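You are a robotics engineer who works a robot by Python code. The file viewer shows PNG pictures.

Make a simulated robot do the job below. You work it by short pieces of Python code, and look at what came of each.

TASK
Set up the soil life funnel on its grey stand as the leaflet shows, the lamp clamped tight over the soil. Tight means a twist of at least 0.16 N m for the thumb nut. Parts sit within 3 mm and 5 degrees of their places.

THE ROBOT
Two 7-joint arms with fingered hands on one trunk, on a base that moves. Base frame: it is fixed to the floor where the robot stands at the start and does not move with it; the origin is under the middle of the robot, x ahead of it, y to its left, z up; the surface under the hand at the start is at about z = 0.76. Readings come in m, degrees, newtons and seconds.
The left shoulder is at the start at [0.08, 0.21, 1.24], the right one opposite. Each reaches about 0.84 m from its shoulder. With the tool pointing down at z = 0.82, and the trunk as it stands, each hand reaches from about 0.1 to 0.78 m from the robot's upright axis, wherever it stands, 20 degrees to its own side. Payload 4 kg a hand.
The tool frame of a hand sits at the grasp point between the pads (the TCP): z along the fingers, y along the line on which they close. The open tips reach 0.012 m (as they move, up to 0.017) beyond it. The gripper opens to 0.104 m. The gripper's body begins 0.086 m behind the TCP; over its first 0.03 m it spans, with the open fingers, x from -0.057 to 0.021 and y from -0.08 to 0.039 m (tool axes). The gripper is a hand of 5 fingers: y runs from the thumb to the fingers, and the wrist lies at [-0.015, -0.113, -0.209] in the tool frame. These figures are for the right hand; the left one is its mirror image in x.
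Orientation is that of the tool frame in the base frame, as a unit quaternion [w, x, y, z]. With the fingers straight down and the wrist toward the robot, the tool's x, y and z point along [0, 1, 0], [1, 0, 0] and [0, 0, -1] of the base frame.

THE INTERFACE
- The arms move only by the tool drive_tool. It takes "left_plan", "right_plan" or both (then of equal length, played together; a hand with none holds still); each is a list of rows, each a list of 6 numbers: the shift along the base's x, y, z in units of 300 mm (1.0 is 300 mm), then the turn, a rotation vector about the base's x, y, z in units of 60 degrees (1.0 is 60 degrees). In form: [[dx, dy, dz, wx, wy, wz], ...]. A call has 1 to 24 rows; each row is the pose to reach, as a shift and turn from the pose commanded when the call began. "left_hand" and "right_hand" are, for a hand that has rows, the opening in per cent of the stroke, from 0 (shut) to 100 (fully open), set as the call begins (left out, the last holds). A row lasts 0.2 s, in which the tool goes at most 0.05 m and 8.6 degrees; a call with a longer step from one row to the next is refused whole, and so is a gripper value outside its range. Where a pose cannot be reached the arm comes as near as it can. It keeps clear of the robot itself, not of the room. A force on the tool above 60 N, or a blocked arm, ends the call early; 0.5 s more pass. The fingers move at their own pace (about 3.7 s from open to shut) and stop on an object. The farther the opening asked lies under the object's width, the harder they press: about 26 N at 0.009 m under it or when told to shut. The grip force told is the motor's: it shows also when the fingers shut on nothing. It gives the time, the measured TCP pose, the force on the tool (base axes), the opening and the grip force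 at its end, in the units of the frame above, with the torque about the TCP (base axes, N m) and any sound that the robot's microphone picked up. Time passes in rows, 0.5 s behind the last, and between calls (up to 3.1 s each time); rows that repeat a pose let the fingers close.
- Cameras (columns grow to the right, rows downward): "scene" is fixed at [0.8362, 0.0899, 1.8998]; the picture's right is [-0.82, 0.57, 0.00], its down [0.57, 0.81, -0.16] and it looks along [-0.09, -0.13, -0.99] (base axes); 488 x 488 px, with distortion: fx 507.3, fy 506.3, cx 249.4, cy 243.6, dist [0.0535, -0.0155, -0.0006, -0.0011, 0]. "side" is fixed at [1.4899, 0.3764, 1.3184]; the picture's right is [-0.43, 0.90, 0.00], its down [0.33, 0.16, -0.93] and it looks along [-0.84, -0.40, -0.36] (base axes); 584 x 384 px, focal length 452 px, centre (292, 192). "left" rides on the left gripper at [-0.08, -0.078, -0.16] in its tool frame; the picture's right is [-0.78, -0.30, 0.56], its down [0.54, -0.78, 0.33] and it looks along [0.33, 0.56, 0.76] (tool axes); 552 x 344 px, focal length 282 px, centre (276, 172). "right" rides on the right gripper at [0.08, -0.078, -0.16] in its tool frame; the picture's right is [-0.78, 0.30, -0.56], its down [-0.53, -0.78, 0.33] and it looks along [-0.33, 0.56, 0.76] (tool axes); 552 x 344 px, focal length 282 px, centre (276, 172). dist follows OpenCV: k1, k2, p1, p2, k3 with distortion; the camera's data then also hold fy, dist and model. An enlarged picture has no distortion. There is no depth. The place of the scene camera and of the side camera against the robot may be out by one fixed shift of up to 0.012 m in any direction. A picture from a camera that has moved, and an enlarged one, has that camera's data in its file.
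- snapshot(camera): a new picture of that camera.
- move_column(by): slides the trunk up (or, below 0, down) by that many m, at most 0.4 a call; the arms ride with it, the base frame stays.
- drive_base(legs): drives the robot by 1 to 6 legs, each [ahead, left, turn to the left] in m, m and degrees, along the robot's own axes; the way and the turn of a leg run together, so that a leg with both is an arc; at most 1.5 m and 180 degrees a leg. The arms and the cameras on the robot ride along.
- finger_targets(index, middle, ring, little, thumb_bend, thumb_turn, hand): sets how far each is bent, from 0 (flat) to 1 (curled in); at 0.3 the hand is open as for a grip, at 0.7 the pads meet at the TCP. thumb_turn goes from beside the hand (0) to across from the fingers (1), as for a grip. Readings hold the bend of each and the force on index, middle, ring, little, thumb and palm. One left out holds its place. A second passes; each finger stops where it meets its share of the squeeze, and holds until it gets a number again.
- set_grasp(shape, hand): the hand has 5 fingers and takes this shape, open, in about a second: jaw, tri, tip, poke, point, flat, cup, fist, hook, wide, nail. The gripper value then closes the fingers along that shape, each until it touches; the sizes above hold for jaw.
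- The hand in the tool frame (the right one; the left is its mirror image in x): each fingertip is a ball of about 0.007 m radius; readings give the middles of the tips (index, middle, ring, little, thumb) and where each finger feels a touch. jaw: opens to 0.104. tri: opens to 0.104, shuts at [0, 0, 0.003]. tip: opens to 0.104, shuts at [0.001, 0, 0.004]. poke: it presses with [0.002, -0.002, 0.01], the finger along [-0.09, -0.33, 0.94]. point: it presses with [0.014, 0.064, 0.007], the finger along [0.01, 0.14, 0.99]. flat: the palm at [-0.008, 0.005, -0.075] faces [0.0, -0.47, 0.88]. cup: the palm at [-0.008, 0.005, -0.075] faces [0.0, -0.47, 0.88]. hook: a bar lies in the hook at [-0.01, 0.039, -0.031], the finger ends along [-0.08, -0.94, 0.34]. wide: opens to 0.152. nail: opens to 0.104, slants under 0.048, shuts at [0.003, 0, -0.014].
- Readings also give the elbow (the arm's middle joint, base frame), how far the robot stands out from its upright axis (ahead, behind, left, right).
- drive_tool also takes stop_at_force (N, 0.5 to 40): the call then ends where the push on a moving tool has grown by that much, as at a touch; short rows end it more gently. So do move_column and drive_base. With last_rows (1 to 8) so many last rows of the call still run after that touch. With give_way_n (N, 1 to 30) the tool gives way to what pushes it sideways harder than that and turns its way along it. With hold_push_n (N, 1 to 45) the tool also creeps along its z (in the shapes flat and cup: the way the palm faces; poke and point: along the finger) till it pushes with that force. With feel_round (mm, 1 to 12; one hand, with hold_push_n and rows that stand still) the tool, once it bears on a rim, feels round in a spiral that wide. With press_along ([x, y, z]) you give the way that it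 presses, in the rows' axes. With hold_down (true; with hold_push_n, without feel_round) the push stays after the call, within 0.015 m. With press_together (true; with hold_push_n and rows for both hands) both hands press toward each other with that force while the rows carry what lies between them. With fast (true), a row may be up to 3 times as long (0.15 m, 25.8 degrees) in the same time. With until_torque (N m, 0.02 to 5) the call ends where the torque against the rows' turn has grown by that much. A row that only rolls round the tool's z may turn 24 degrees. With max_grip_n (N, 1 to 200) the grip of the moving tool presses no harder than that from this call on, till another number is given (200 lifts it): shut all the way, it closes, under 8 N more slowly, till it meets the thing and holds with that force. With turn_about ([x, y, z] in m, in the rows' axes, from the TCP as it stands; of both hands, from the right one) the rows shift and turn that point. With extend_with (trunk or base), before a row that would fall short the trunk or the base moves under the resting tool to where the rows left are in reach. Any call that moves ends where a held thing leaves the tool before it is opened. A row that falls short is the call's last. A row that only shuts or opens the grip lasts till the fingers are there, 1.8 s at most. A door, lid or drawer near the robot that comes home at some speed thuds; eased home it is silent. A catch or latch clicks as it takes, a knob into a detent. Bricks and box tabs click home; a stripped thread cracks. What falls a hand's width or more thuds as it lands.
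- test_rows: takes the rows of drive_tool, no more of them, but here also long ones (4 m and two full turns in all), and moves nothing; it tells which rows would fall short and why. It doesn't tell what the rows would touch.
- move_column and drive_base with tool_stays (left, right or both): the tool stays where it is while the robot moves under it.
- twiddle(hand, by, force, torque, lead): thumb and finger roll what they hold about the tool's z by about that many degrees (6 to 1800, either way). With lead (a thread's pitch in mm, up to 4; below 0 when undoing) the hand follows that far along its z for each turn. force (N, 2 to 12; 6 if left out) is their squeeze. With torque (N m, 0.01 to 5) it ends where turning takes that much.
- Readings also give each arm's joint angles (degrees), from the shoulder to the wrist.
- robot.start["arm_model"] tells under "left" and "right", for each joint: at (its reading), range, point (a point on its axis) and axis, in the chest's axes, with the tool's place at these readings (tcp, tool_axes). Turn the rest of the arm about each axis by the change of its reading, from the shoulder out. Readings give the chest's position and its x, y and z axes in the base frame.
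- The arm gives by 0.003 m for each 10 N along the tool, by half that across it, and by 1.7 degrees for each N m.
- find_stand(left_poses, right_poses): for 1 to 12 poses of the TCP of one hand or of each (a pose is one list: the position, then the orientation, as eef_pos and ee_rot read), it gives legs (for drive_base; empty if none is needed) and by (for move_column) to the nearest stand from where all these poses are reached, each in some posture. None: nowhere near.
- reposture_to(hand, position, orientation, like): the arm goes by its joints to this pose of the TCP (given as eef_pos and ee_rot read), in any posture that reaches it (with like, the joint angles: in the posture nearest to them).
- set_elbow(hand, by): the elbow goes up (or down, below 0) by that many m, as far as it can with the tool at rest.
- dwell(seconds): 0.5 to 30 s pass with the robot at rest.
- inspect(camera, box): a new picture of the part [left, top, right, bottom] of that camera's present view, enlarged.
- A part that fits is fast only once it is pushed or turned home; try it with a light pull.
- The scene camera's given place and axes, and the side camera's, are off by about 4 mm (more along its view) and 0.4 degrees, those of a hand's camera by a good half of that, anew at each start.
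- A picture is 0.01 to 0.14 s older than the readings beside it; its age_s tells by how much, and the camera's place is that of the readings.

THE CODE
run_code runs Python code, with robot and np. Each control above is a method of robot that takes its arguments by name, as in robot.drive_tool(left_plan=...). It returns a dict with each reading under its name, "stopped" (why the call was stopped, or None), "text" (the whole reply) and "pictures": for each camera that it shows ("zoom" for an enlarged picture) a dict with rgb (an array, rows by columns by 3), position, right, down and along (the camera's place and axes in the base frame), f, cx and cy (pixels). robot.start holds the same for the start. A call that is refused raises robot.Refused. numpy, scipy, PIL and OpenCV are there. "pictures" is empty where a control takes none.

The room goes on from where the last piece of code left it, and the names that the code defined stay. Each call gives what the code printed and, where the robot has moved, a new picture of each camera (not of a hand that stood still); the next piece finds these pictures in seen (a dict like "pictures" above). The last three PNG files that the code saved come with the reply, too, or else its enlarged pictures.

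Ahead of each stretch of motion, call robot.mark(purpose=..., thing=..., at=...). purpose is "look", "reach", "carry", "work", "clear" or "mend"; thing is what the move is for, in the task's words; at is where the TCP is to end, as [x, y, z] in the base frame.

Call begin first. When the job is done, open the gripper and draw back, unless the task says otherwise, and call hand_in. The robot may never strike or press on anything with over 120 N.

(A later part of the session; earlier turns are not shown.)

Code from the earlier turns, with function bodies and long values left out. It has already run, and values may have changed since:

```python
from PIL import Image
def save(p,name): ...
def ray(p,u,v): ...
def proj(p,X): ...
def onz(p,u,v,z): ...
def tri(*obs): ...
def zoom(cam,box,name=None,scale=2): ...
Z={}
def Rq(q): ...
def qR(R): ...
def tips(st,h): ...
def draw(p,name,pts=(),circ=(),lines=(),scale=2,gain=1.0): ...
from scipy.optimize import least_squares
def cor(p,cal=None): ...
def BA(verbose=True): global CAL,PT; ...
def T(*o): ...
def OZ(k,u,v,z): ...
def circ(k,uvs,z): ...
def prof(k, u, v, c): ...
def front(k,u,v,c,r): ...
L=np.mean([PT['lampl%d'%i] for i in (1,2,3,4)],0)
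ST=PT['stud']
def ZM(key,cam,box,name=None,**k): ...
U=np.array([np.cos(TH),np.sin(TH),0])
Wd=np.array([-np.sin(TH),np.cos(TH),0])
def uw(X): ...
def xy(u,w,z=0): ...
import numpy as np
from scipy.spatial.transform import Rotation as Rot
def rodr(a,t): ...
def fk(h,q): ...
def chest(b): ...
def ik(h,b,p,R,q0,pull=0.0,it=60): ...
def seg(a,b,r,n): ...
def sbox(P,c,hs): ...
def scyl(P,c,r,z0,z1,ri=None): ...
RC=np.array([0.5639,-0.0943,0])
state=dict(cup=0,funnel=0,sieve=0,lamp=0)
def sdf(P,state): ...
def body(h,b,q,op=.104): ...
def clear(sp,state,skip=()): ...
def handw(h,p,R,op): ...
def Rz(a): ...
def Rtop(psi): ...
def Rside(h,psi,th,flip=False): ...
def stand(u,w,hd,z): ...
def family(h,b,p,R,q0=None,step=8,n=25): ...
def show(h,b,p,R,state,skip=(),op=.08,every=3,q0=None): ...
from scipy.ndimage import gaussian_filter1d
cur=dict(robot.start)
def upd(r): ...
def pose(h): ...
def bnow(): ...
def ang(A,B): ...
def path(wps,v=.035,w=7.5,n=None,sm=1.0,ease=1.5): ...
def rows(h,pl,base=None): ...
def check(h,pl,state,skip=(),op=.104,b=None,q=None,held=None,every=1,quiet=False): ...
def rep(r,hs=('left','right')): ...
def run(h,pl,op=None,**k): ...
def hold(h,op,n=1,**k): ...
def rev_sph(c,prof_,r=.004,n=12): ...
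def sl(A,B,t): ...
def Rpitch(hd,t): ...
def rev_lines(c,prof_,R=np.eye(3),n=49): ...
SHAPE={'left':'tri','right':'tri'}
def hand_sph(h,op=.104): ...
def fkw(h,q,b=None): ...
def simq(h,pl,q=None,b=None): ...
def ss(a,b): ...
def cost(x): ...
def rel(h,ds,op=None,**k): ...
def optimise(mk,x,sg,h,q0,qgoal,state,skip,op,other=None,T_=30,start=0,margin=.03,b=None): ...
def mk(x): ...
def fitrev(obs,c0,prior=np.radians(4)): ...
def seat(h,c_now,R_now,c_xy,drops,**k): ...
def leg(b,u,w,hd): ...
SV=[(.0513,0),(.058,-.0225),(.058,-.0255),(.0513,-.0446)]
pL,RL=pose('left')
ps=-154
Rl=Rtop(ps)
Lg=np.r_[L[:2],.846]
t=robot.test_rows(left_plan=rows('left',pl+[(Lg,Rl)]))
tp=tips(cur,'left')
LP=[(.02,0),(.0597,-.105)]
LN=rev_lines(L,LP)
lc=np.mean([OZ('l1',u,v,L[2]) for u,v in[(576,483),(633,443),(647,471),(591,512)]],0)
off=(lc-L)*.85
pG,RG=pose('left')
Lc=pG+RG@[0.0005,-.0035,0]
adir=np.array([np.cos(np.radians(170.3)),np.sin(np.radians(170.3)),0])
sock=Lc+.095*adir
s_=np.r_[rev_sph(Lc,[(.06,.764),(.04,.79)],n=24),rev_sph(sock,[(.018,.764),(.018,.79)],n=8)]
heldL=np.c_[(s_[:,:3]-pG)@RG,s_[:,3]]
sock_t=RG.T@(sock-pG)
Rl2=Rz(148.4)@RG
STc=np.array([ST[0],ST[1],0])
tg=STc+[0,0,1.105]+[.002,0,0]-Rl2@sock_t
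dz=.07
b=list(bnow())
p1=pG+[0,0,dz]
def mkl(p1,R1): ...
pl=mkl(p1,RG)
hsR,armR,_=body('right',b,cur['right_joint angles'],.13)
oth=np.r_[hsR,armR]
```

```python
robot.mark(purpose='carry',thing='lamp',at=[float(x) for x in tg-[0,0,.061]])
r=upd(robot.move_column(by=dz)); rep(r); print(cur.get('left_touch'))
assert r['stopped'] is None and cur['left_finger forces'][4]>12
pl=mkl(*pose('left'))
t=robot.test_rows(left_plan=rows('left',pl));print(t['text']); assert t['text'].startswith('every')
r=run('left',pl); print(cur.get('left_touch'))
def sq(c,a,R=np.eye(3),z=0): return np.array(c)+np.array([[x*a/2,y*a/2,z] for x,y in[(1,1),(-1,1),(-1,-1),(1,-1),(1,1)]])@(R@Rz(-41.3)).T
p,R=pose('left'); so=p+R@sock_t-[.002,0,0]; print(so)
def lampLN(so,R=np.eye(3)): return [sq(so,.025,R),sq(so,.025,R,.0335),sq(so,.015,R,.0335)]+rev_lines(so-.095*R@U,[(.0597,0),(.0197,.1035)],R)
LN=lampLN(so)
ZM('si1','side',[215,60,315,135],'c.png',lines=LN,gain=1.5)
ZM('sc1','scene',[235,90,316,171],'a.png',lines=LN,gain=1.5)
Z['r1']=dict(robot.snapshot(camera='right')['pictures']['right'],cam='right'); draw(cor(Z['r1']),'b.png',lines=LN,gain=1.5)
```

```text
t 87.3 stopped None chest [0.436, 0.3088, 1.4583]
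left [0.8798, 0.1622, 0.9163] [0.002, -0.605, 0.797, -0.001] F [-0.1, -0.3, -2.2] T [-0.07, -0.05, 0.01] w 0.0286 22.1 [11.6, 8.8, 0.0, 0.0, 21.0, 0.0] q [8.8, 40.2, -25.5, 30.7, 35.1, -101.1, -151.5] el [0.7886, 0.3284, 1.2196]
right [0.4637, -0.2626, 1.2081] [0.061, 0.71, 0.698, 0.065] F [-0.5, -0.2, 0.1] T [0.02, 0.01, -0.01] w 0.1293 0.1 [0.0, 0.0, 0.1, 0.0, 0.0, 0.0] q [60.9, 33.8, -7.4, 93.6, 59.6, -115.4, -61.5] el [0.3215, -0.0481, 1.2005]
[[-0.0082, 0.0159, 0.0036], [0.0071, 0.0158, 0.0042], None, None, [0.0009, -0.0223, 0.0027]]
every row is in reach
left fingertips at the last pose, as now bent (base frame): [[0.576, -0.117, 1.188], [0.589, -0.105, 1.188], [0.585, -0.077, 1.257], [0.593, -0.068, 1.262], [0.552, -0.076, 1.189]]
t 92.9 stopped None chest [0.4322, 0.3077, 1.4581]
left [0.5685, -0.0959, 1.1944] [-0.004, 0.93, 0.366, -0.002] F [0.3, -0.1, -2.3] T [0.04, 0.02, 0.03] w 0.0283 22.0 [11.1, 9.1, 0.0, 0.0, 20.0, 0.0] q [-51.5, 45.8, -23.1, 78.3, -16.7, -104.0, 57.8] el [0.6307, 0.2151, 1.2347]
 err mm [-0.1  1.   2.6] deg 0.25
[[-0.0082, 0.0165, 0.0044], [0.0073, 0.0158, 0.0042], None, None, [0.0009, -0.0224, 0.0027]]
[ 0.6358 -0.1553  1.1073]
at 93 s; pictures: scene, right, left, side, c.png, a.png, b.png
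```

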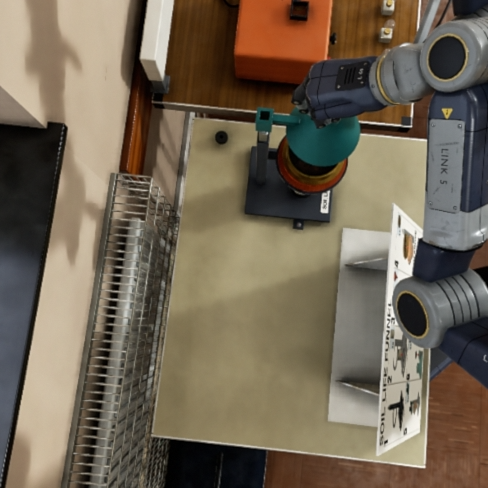

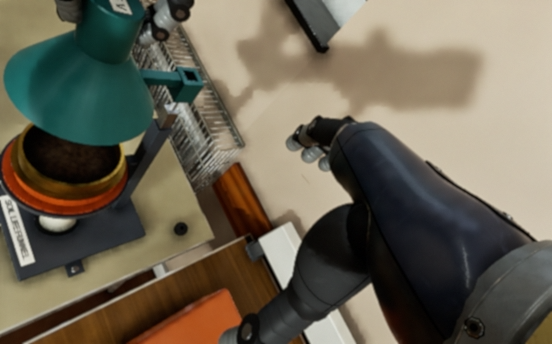

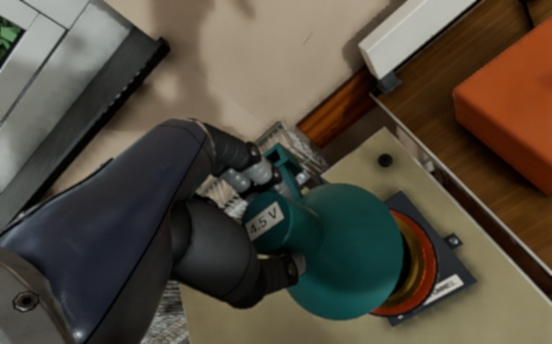

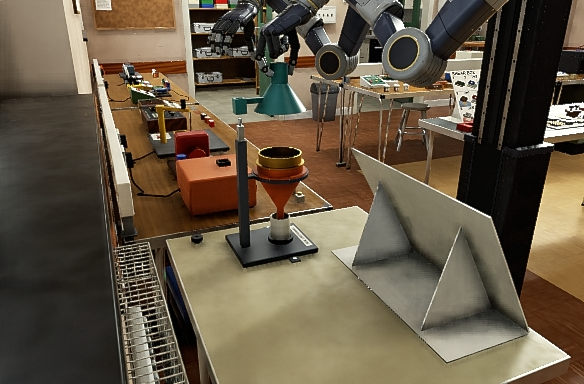

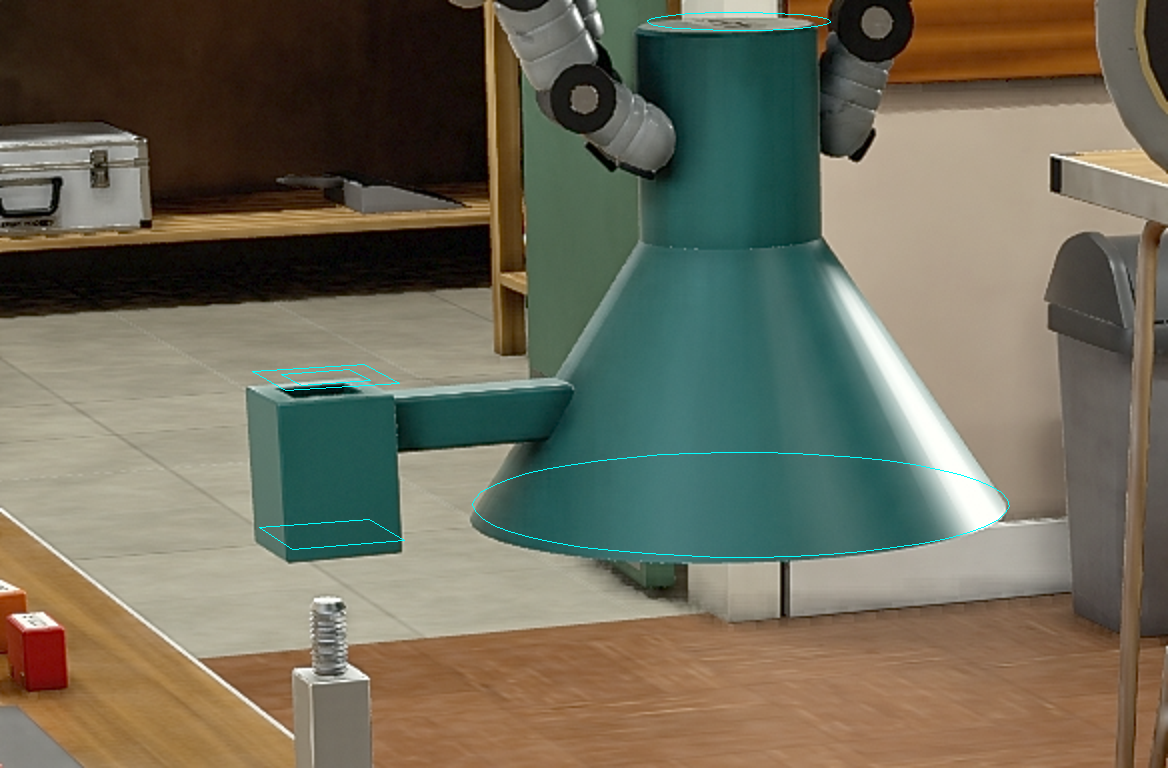

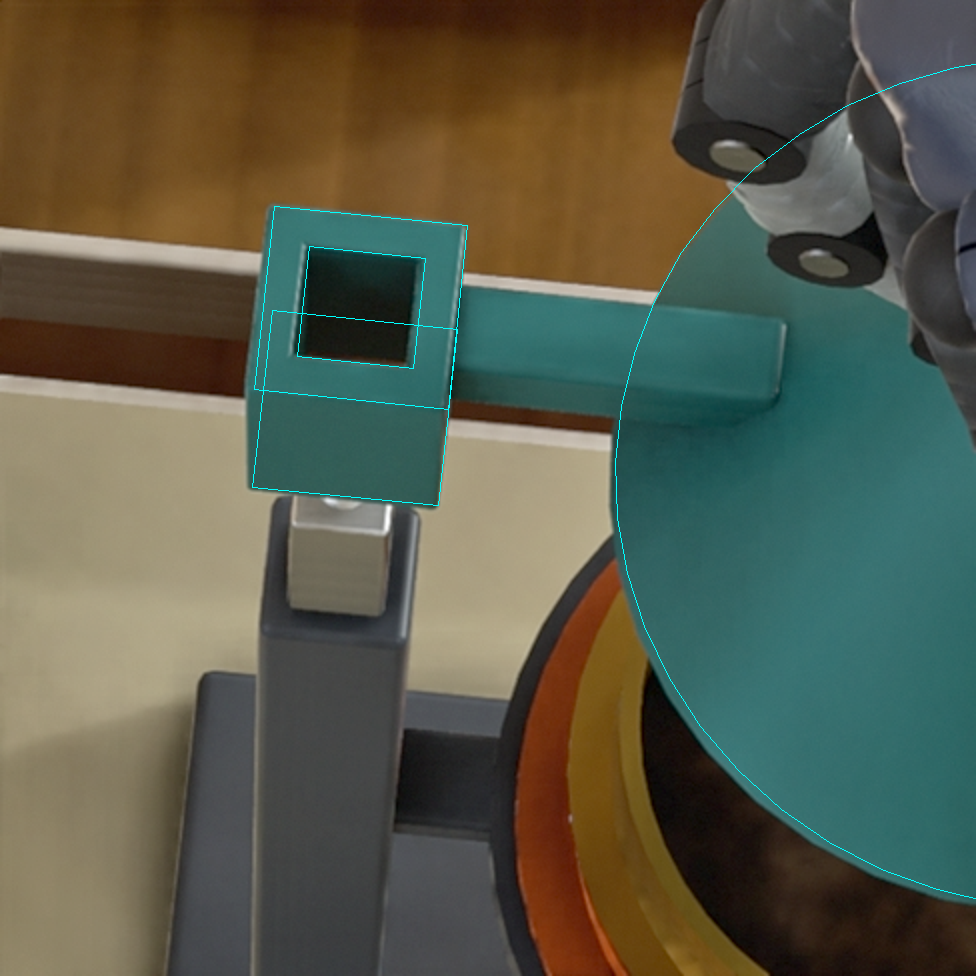

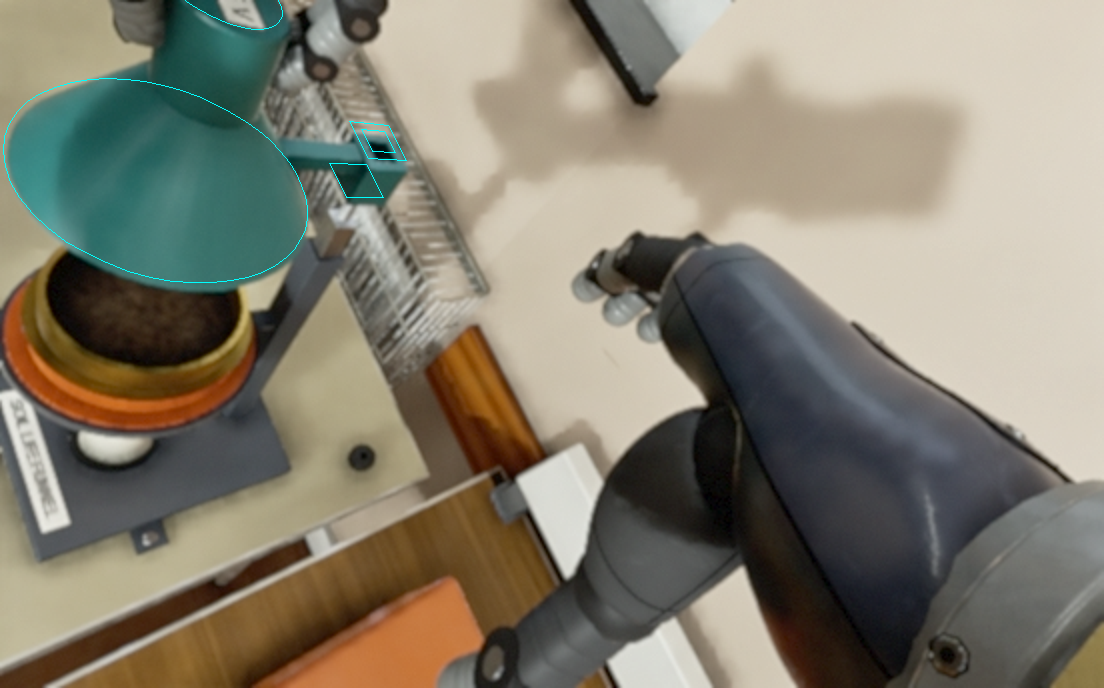

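```python
from scipy.ndimage import map_coordinates
def edgefit(fn,x0,scale,prior,rng_=(5,3,2,2)):
    x=np.array(x0,float)
    for k_ in rng_:
        M=[]
        for key,P in fn(x):
            p=cor(Z[key]); uv=proj(p,P); t=np.gradient(uv,axis=0); t/=np.linalg.norm(t,axis=1)[:,None]; nn=np.c_[t[:,1],-t[:,0]]
            s=np.arange(-k_-1,k_+1.01,.2); G=uv[:,None]+s[None,:,None]*nn[:,None]; im=np.asarray(p['rgb']).astype(float)**.6
            v=np.stack([sum(map_coordinates(im[...,c],[G[...,1]-.5+j*t[:,1:2],G[...,0]-.5+j*t[:,0:1]],order=1,mode='nearest') for j in(-2,-1,0,1,2)) for c in range(3)],-1)
            g=np.linalg.norm(gaussian_filter1d(v,3,axis=1,order=1),axis=2); g[:,:5]=0; g[:,-5:]=0
            i=g.argmax(1); ok=(uv[:,0]>6)&(uv[:,1]>6)&(uv[:,0]<im.shape[1]-6)&(uv[:,1]<im.shape[0]-6)
            M.append((p,uv+s[i][:,None]*nn,nn,ok))
        def res(y): return np.concatenate([(((proj(p,P)-m)*nn).sum(1)*ok)/.5 for (key,P),(p,m,nn,ok) in zip(fn(y),M)]+[(y-x0)/prior])
        s_=least_squares(res,x,x_scale=scale,loss='cauchy'); x=s_.x
    print('med px',[round(float(np.median((((proj(p,P)-m)*nn).sum(1))[ok])),1) if ok.any() else None for (key,P),(p,m,nn,ok) in zip(fn(x),M)])
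    return x
def ln(a,b,n=9): return np.array(a)+np.linspace(.12,.88,n)[:,None]*(np.array(b)-np.array(a))
def cylsil(key,c,ax,r,z0,z1):
    d=c-cor(Z[key])['position']; s=np.cross(d,ax); s/=np.linalg.norm(s); return [(key,ln(c+g*r*s+z0*ax,c+g*r*s+z1*ax)) for g in(1,-1)]
def arc(c,R,r,a0,a1,n=15): a=np.radians(np.linspace(a0,a1,n)-41.3); return c+np.c_[r*np.cos(a),r*np.sin(a),0*a]@R.T
# corners: 0(+u,+w) 1(-u,+w) 2(-u,-w) 3(+u,-w)
def postE(x,ks=('si_post','sc_nut')):
    c=np.array([x[0],x[1],0]); a=x[2]; T_=sq(c,a,z=x[3]); B_=sq(c,a,z=x[4]); E=[]
    E+=[(ks[0],ln(T_[3],B_[3])),(ks[0],ln(T_[1],B_[1])),(ks[0],ln(B_[0],B_[1])),(ks[0],ln(B_[0],B_[3]))]
    E+=[(ks[1],ln(T_[0],B_[0])),(ks[1],ln(T_[1],B_[1])),(ks[1],ln(B_[0],B_[1])),(ks[1],ln(T_[1],T_[2])),(ks[1],ln(T_[2],T_[2]+(T_[3]-T_[2])*.22,4)),(ks[0],ln(T_[3],T_[3]+(T_[2]-T_[3])*.25,4))]
    return E
xp=edgefit(postE,[ST[0],ST[1],.014,1.077,1.0436],[.001]*5,np.array([.005]*5)); print('post',xp)
def lampE(x):
    R=Rot.from_rotvec(x[3:6]).as_matrix(); so=x[:3]; T_=sq(so,x[6],R,x[7]); B_=sq(so,x[6],R); c=so-.095*R@U
    E=[('si1',ln(T_[3],B_[3])),('si1',ln(B_[3],B_[0])),('si1',ln(B_[0],B_[1])),('si1',ln(B_[1],(B_[1]+T_[1])/2)),('si1',ln(T_[3],T_[2])),('si1',arc(c,R,.0597,0,150))]+cylsil('si1',c,R[:,2],.0199,.062,.072)
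    E+=[('sc1',ln(T_[3],T_[2])),('sc1',ln(T_[3],T_[0])),('sc1',ln(T_[0],B_[0])),('sc1',ln(B_[0],B_[1])),('sc1',ln(B_[1],T_[1])),('sc1',arc(c,R,.0597,5,85))]
    return E
def fitlamp(x0):
    x=edgefit(lampE,np.array(x0),[.001]*3+[.01]*3+[.001]*2,np.array([.005]*3+[.06]*3+[.001]*2))
    print('sock rel post',uw(x[:3]-[xp[0],xp[1],0]),'rot uw',np.degrees(uw(x[3:6])),x[6:]); return x
xl=fitlamp(np.r_[so+[0,-.001,-.0027],np.radians(1.3)*Wd,.0253,.0335])
LN=[P for k,P in lampE(xl)+postE(xp,('si1','sc1')) if k=='si1']; draw(cor(Z['si1']),'a.png',lines=LN,gain=1.4)
LN=[P for k,P in lampE(xl)+postE(xp,('si1','sc1')) if k=='sc1']; draw(cor(Z['sc1']),'b.png',lines=LN,gain=1.4)
a=np.asarray(Z['si_post']['rgb']).astype(np.uint8)[70:140,250:312]; Image.fromarray(a).resize((62*12,70*12),Image.BICUBIC).save('c.png')
p=cor(Z['si_post']); print('px per mm x12',12*(proj(p,ST-[0,0,.001])-proj(p,ST)))
```

```text
med px [0.2, 0.6, 0.6, 0.4, 0.2, -1.8, 0.0, 0.2, -0.6, -0.1]
post [ 0.6357 -0.1569  0.0137  1.0765  1.0443]
med px [0.2, -0.4, -0.0, -0.2, -0.0, 0.2, -1.2, 0.2, -0.0, 0.4, -1.2, 0.2, 2.0, 0.1]
sock rel post [-0.0005  0.0002  1.1041] rot uw [ 1.2287  0.8002 -1.023 ] [0.0256 0.0328]
px per mm x12 [ 1.2296 32.1058]
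at 93 s; pictures: a.png, b.png, c.png
```

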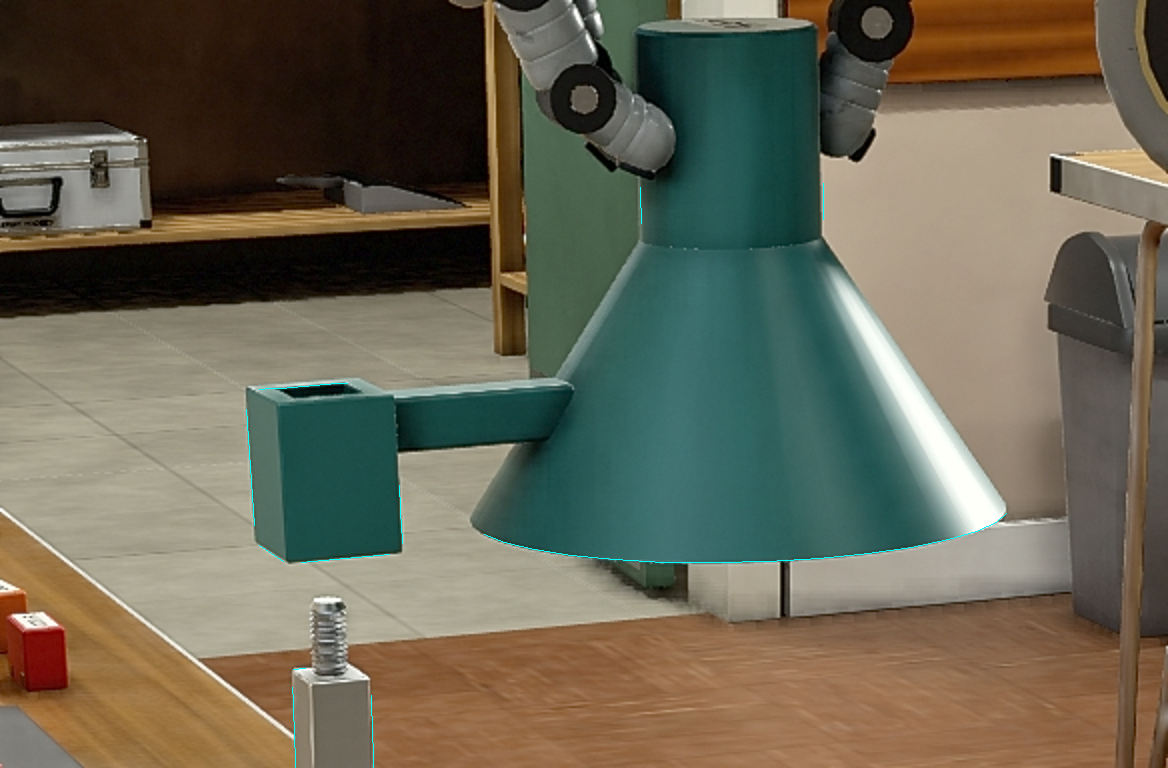

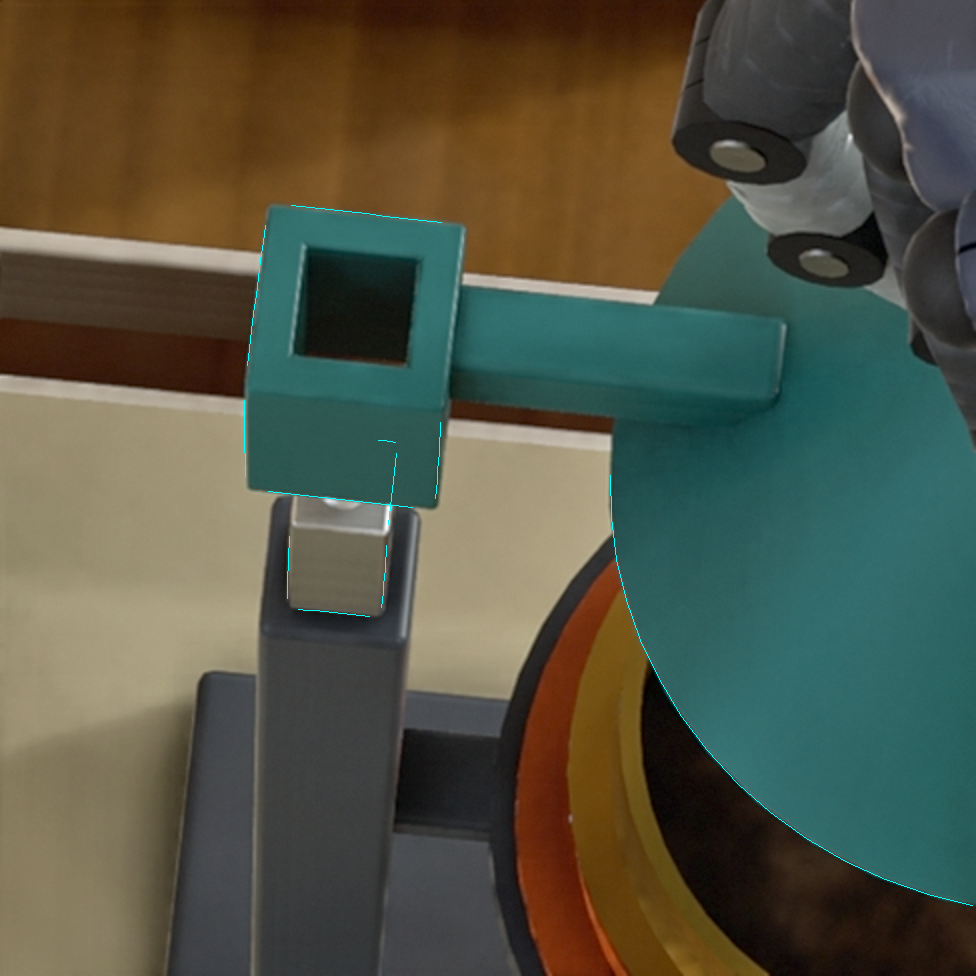

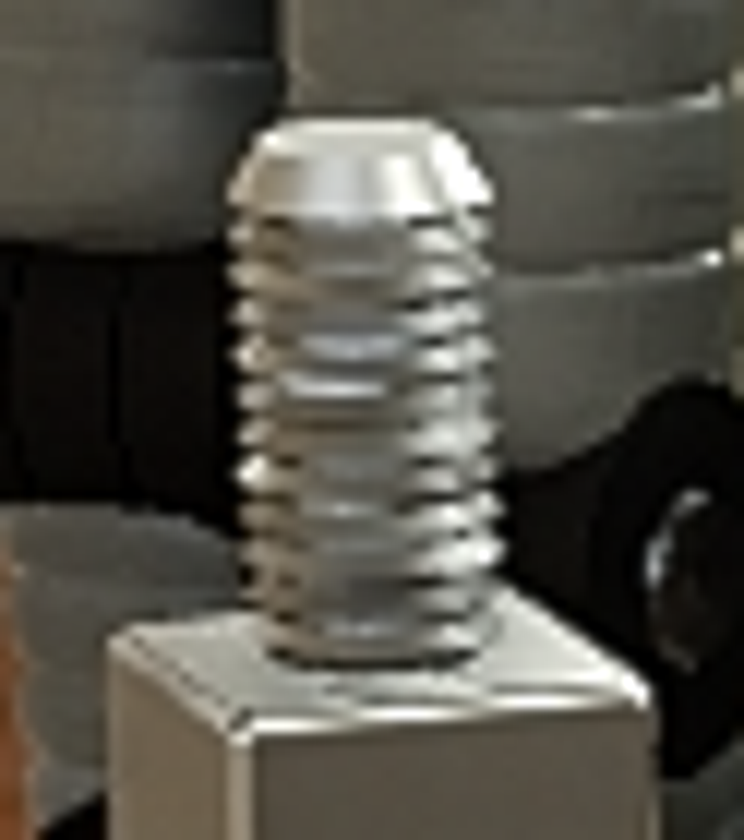

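```python
PA=np.array([xp[0],xp[1],0])
r=seat('left',xl[:3],Rot.from_rotvec(xl[3:6]).as_matrix(),PA,(.004,.011,.018,.0235),stop_at_force=3)
ZM('si1','side',[215,70,315,145]); ZM('sc1','scene',[235,95,316,176])
xl=fitlamp(np.r_[PA[:2],xl[2]-.0235,0,0,0,.0256,.0328])
LN=[P for k,P in lampE(xl)+postE(xp,('si1','sc1')) if k=='si1']; draw(cor(Z['si1']),'a.png',lines=LN,gain=1.4)
LN=[P for k,P in lampE(xl)+postE(xp,('si1','sc1')) if k=='sc1']; draw(cor(Z['sc1']),'b.png',lines=LN,gain=1.4)
```

```text
t 94.4 stopped None chest [0.4322, 0.3077, 1.4581]
left [0.5686, -0.0951, 1.1673] [0.007, 0.927, 0.375, -0.003] F [1.0, 0.4, -1.6] T [0.01, 0.01, 0.03] w 0.0278 22.2 [11.2, 11.2, 0.1, 0.0, 21.1, 0.0] q [-51.5, 42.5, -23.8, 77.7, -18.4, -100.4, 60.8] el [0.6311, 0.2288, 1.2236]
 moved mm [  0.1   0.8 -27.1]
med px [0.4, -0.2, -0.2, -2.2, 0.0, 0.2, -1.9, -0.1, 0.1, -0.4, -1.9, 0.2, 0.4, 0.1]
sock rel post [ 0.0005 -0.0007  1.0805] rot uw [ 0.8025 -0.5738 -0.9906] [0.0259 0.0327]
at 94 s; pictures: scene, left, side, a.png, b.png
```

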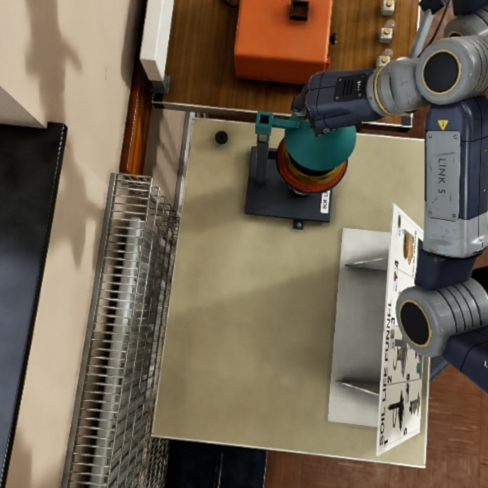

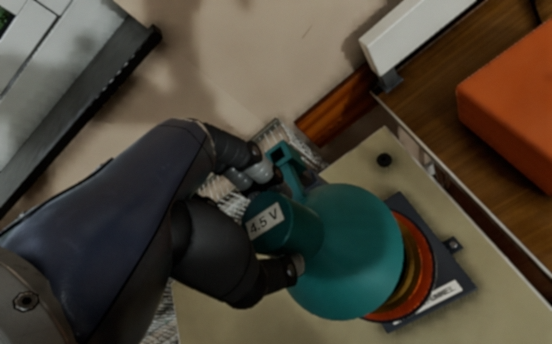

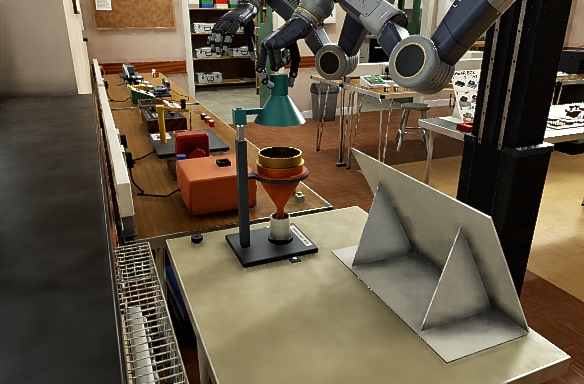

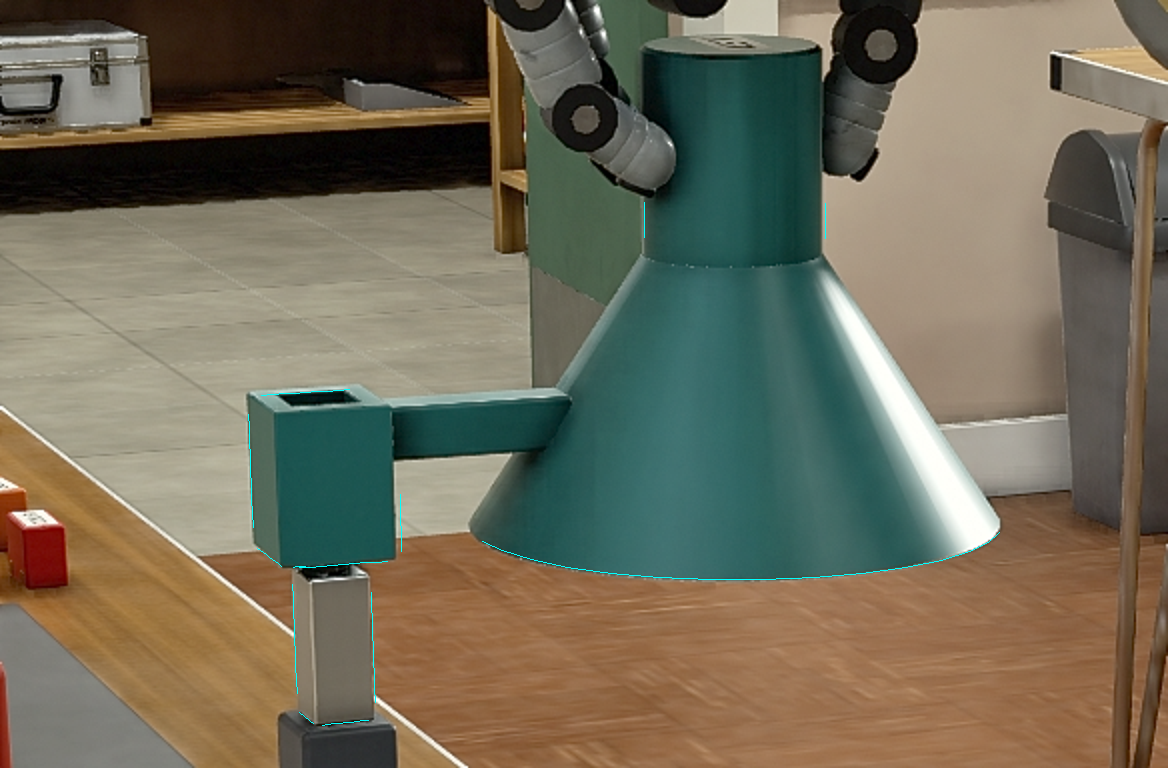

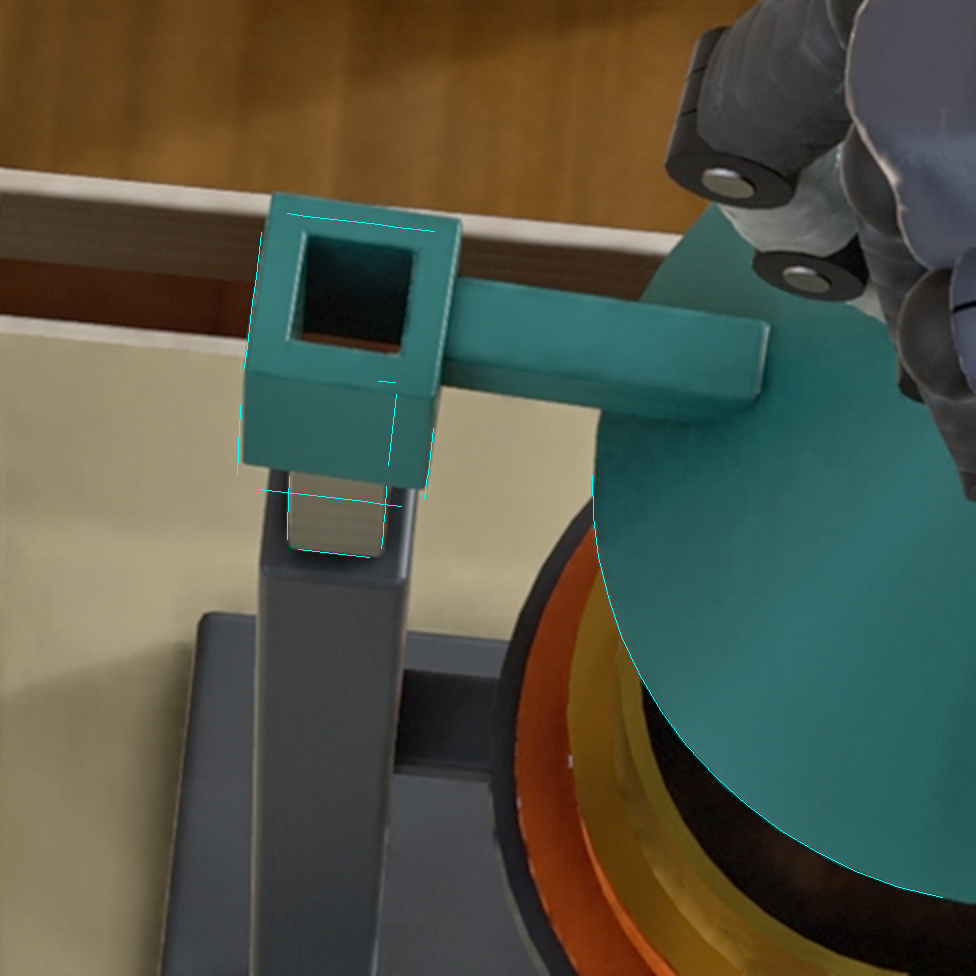

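```python
xl=fitlamp(np.r_[xl[:3]-.0025*Wd+[0,0,.0003],0,0,np.radians(-2.2),.0256,.0328])
ZM('si1','side',[215,70,315,145]); ZM('sc1','scene',[235,95,316,176])
xl=fitlamp(np.r_[xl[:6],.0256,.0328])
def showl():
    LN=[P for k,P in lampE(xl)+postE(xp,('si1','sc1')) if k=='si1']; draw(cor(Z['si1']),'a.png',lines=LN,gain=1.4)
    LN=[P for k,P in lampE(xl)+postE(xp,('si1','sc1')) if k=='sc1']; draw(cor(Z['sc1']),'b.png',lines=LN,gain=1.4)
showl()
```

```text
med px [0.2, -0.8, 0.0, -0.2, -0.0, 0.0, -1.6, 0.2, -0.0, 1.1, -0.5, 0.0, 1.8, 0.2]
sock rel post [ 0.0001 -0.0037  1.0799] rot uw [ 0.8371 -0.2032 -2.9157] [0.0256 0.0328]
med px [0.2, -0.8, 0.0, -0.2, 0.0, 0.0, -1.6, 0.2, -0.0, 0.9, -0.7, 0.0, 1.8, 0.2]
sock rel post [ 0.0001 -0.0037  1.0799] rot uw [ 0.8074 -0.1962 -2.9098] [0.0256 0.0328]
at 94 s; pictures: a.png, b.png
```

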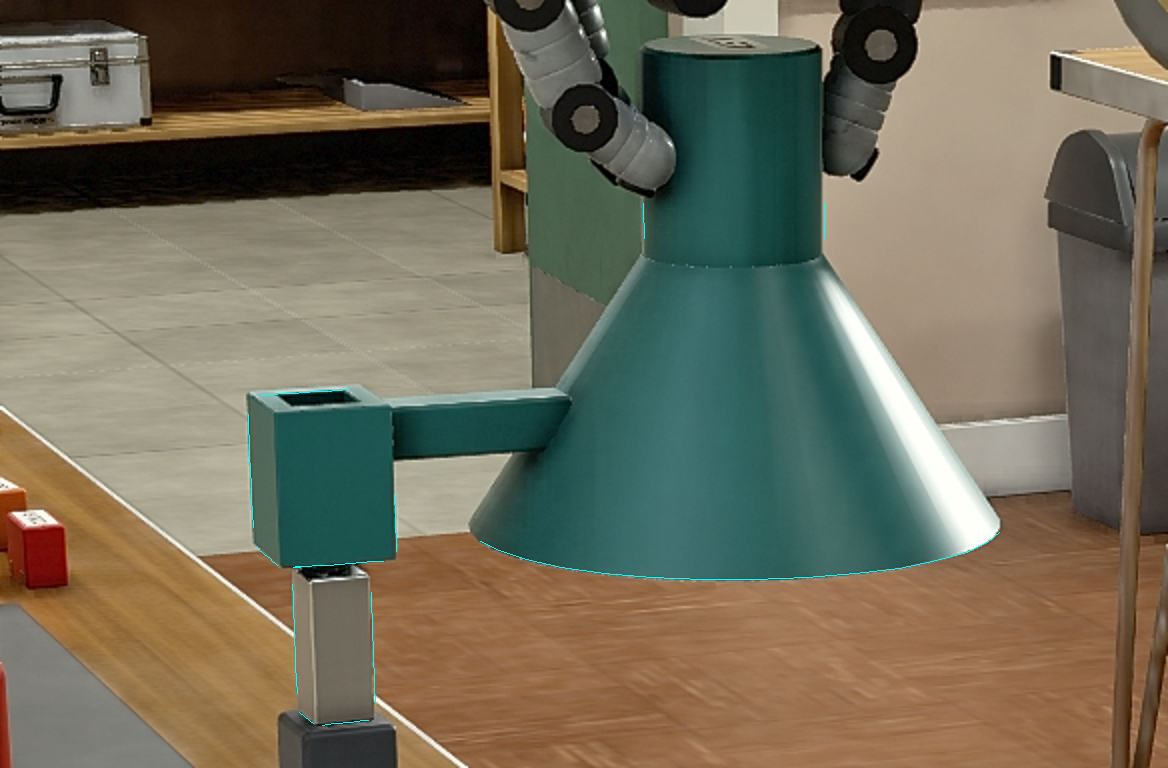

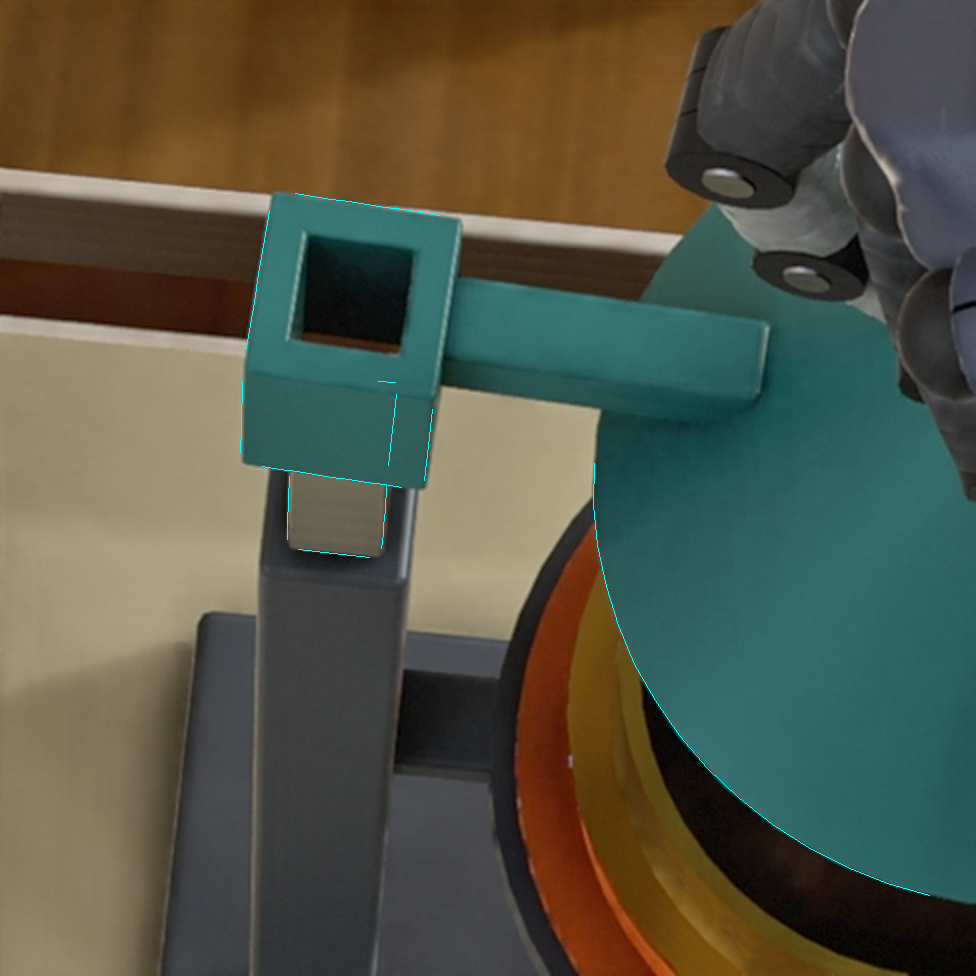

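```python
r=seat('left',xl[:3],Rot.from_rotvec(xl[3:6]).as_matrix(),PA,(.001,),stop_at_force=3)
ZM('si1','side',[215,70,315,145]); ZM('sc1','scene',[235,95,316,176])
for w_ in (0,-.002,.002):
    xl_=fitlamp(np.r_[PA+w_*Wd+[0,0,xl[2]-.001],0,0,w_/.095,.0256,.0328])
    if w_==0: xl0=xl_
xl=xl0; showl()
```

```text
t 95.0 stopped None chest [0.432, 0.3077, 1.4581]
left [0.5689, -0.0943, 1.1661] [0.012, 0.917, 0.398, -0.013] F [0.7, 0.5, -2.0] T [0.01, 0.01, -0.01] w 0.0278 22.2 [11.4, 10.8, 0.0, 0.0, 20.8, 0.1] q [-52.0, 42.3, -23.3, 77.5, -19.3, -100.8, 63.8] el [0.6285, 0.2278, 1.2241]
 moved mm [ 0.3  0.8 -1.2]
med px [0.4, -0.7, 0.1, -0.3, -0.0, -0.0, -1.5, 0.1, 0.0, 1.1, -0.7, -0.1, 0.9, 0.2]
sock rel post [-0.     -0.0029  1.0792] rot uw [-1.2668 -0.1807 -0.2992] [0.0256 0.0325]
med px [0.3, -0.8, -0.0, -0.2, 0.0, 0.1, -1.4, 0.0, -0.0, 1.1, -0.5, 0.0, 1.0, 0.2]
sock rel post [-0.     -0.0029  1.0792] rot uw [-1.2335 -0.1951 -0.2856] [0.0256 0.0325]
med px [2.1, -0.1, 0.7, -1.7, -0.1, -0.2, -1.3, 0.3, 0.5, 0.2, -0.1, -0.3, 0.9, -0.0]
sock rel post [0.0001 0.0014 1.0795] rot uw [-2.7611  0.3407  2.4021] [0.0249 0.033 ]
at 95 s; pictures: scene, side, a.png, b.png
```

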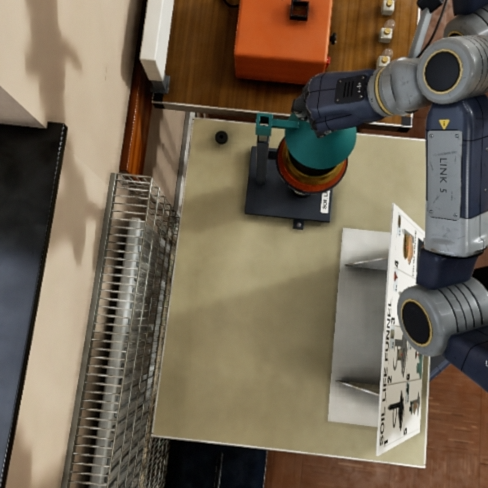

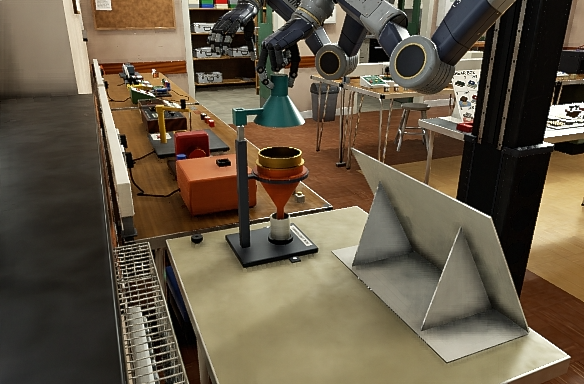

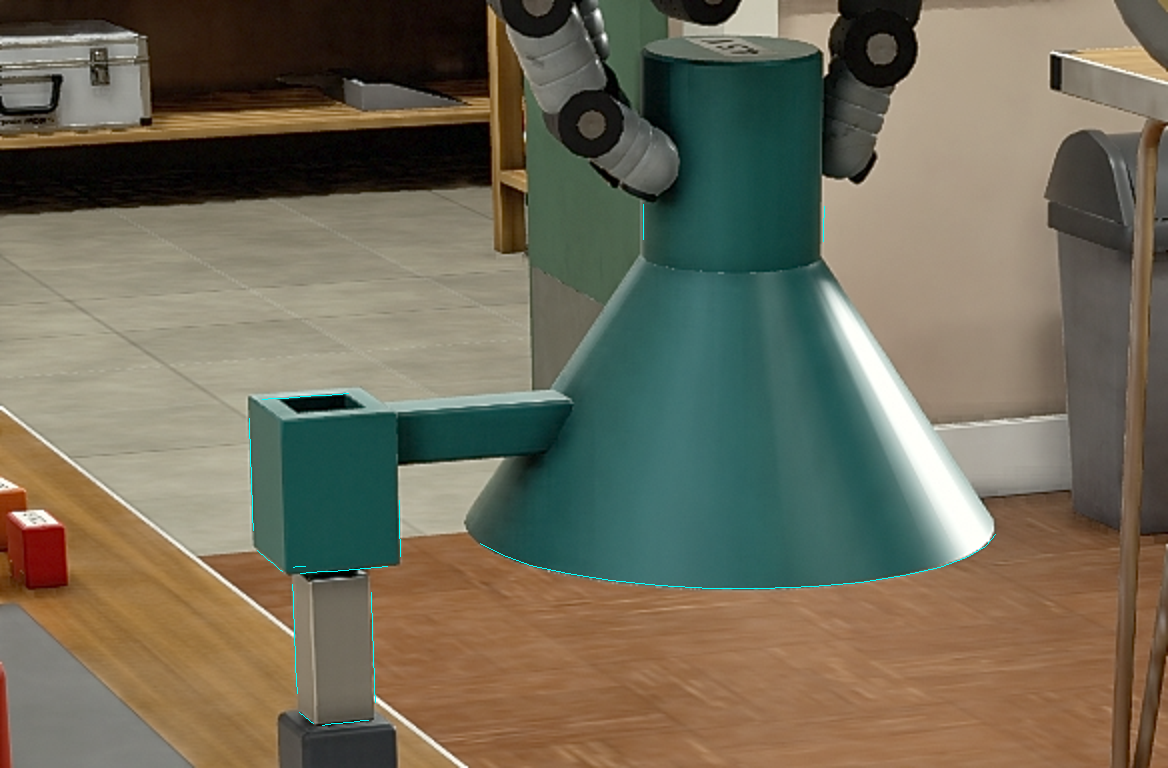

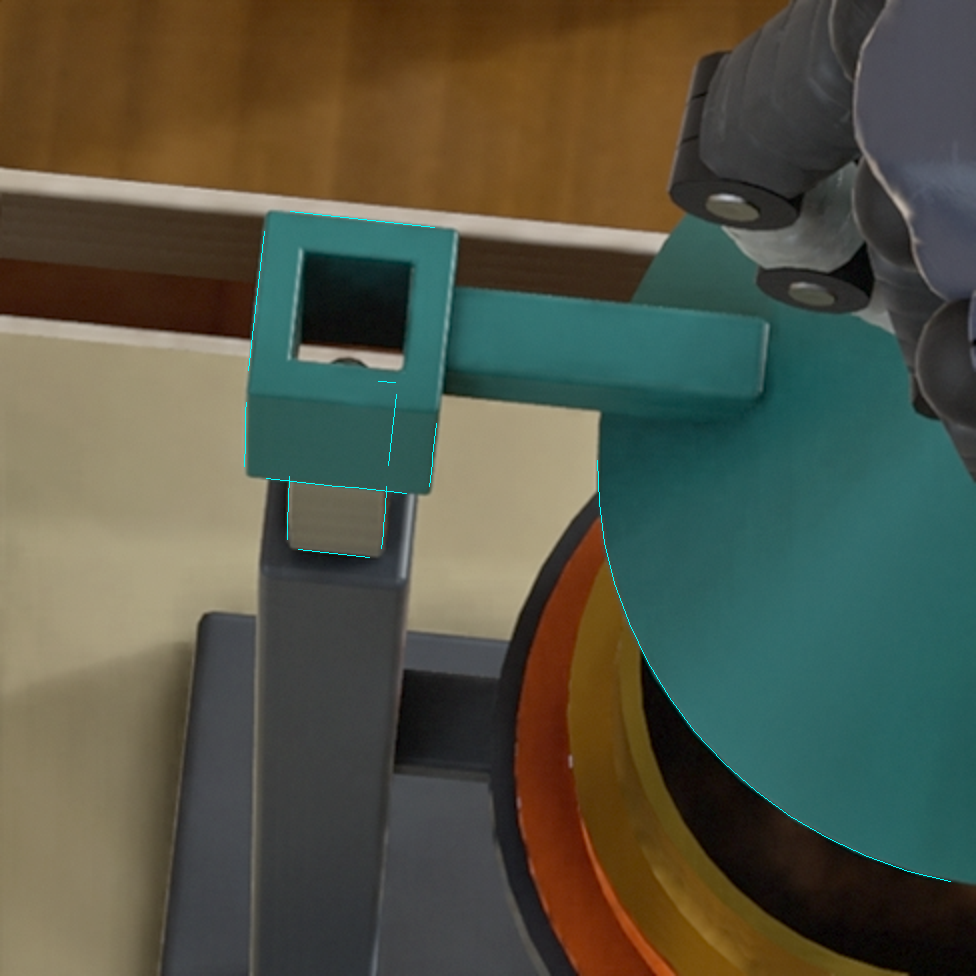

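```python
r=seat('left',xl[:3],Rot.from_rotvec(xl[3:6]*.7).as_matrix(),PA,(.0005,),stop_at_force=3)
ZM('si1','side',[215,70,315,145]); ZM('sc1','scene',[235,95,316,176])
res_=[fitlamp(np.r_[PA+w_*Wd+[0,0,xl[2]-.0005],0,0,0,.0256,.0328]) for w_ in (0,-.0015,.0015)]
xl=res_[0]; showl()
```

```text
t 95.5 stopped None chest [0.4321, 0.3076, 1.4581]
left [0.5691, -0.0943, 1.1665] [0.006, 0.918, 0.397, -0.008] F [-0.2, -0.2, -2.2] T [0.04, 0.0, -0.03] w 0.0279 22.1 [12.0, 9.8, 0.0, 0.1, 20.5, 0.1] q [-52.1, 42.8, -23.3, 76.9, -19.2, -101.4, 63.4] el [0.629, 0.2273, 1.2248]
 moved mm [0.2 0.  0.4]
med px [0.2, -0.8, 1.4, -0.6, -0.0, 0.0, -1.6, 0.2, -0.0, 1.2, -0.6, 0.0, 0.4, 0.4]
sock rel post [-0.0002  0.0002  1.0784] rot uw [-0.6967 -0.1058  1.034 ] [0.0257 0.0326]
med px [-0.4, -2.0, -0.1, -0.4, 0.1, 0.3, -0.1, 1.5, -0.2, 2.1, -0.1, 0.6, -0.2, -0.0]
sock rel post [-0.0003 -0.0004  1.077 ] rot uw [ 2.0844 -0.4324  0.4346] [0.0259 0.0343]
med px [0.2, -0.8, 1.4, -0.6, -0.0, 0.0, -1.6, 0.2, -0.0, 1.4, -0.6, -0.0, 0.4, 0.2]
sock rel post [-0.0002  0.0002  1.0784] rot uw [-0.6773 -0.1242  1.0459] [0.0257 0.0326]
at 96 s; pictures: scene, side, a.png, b.png
```

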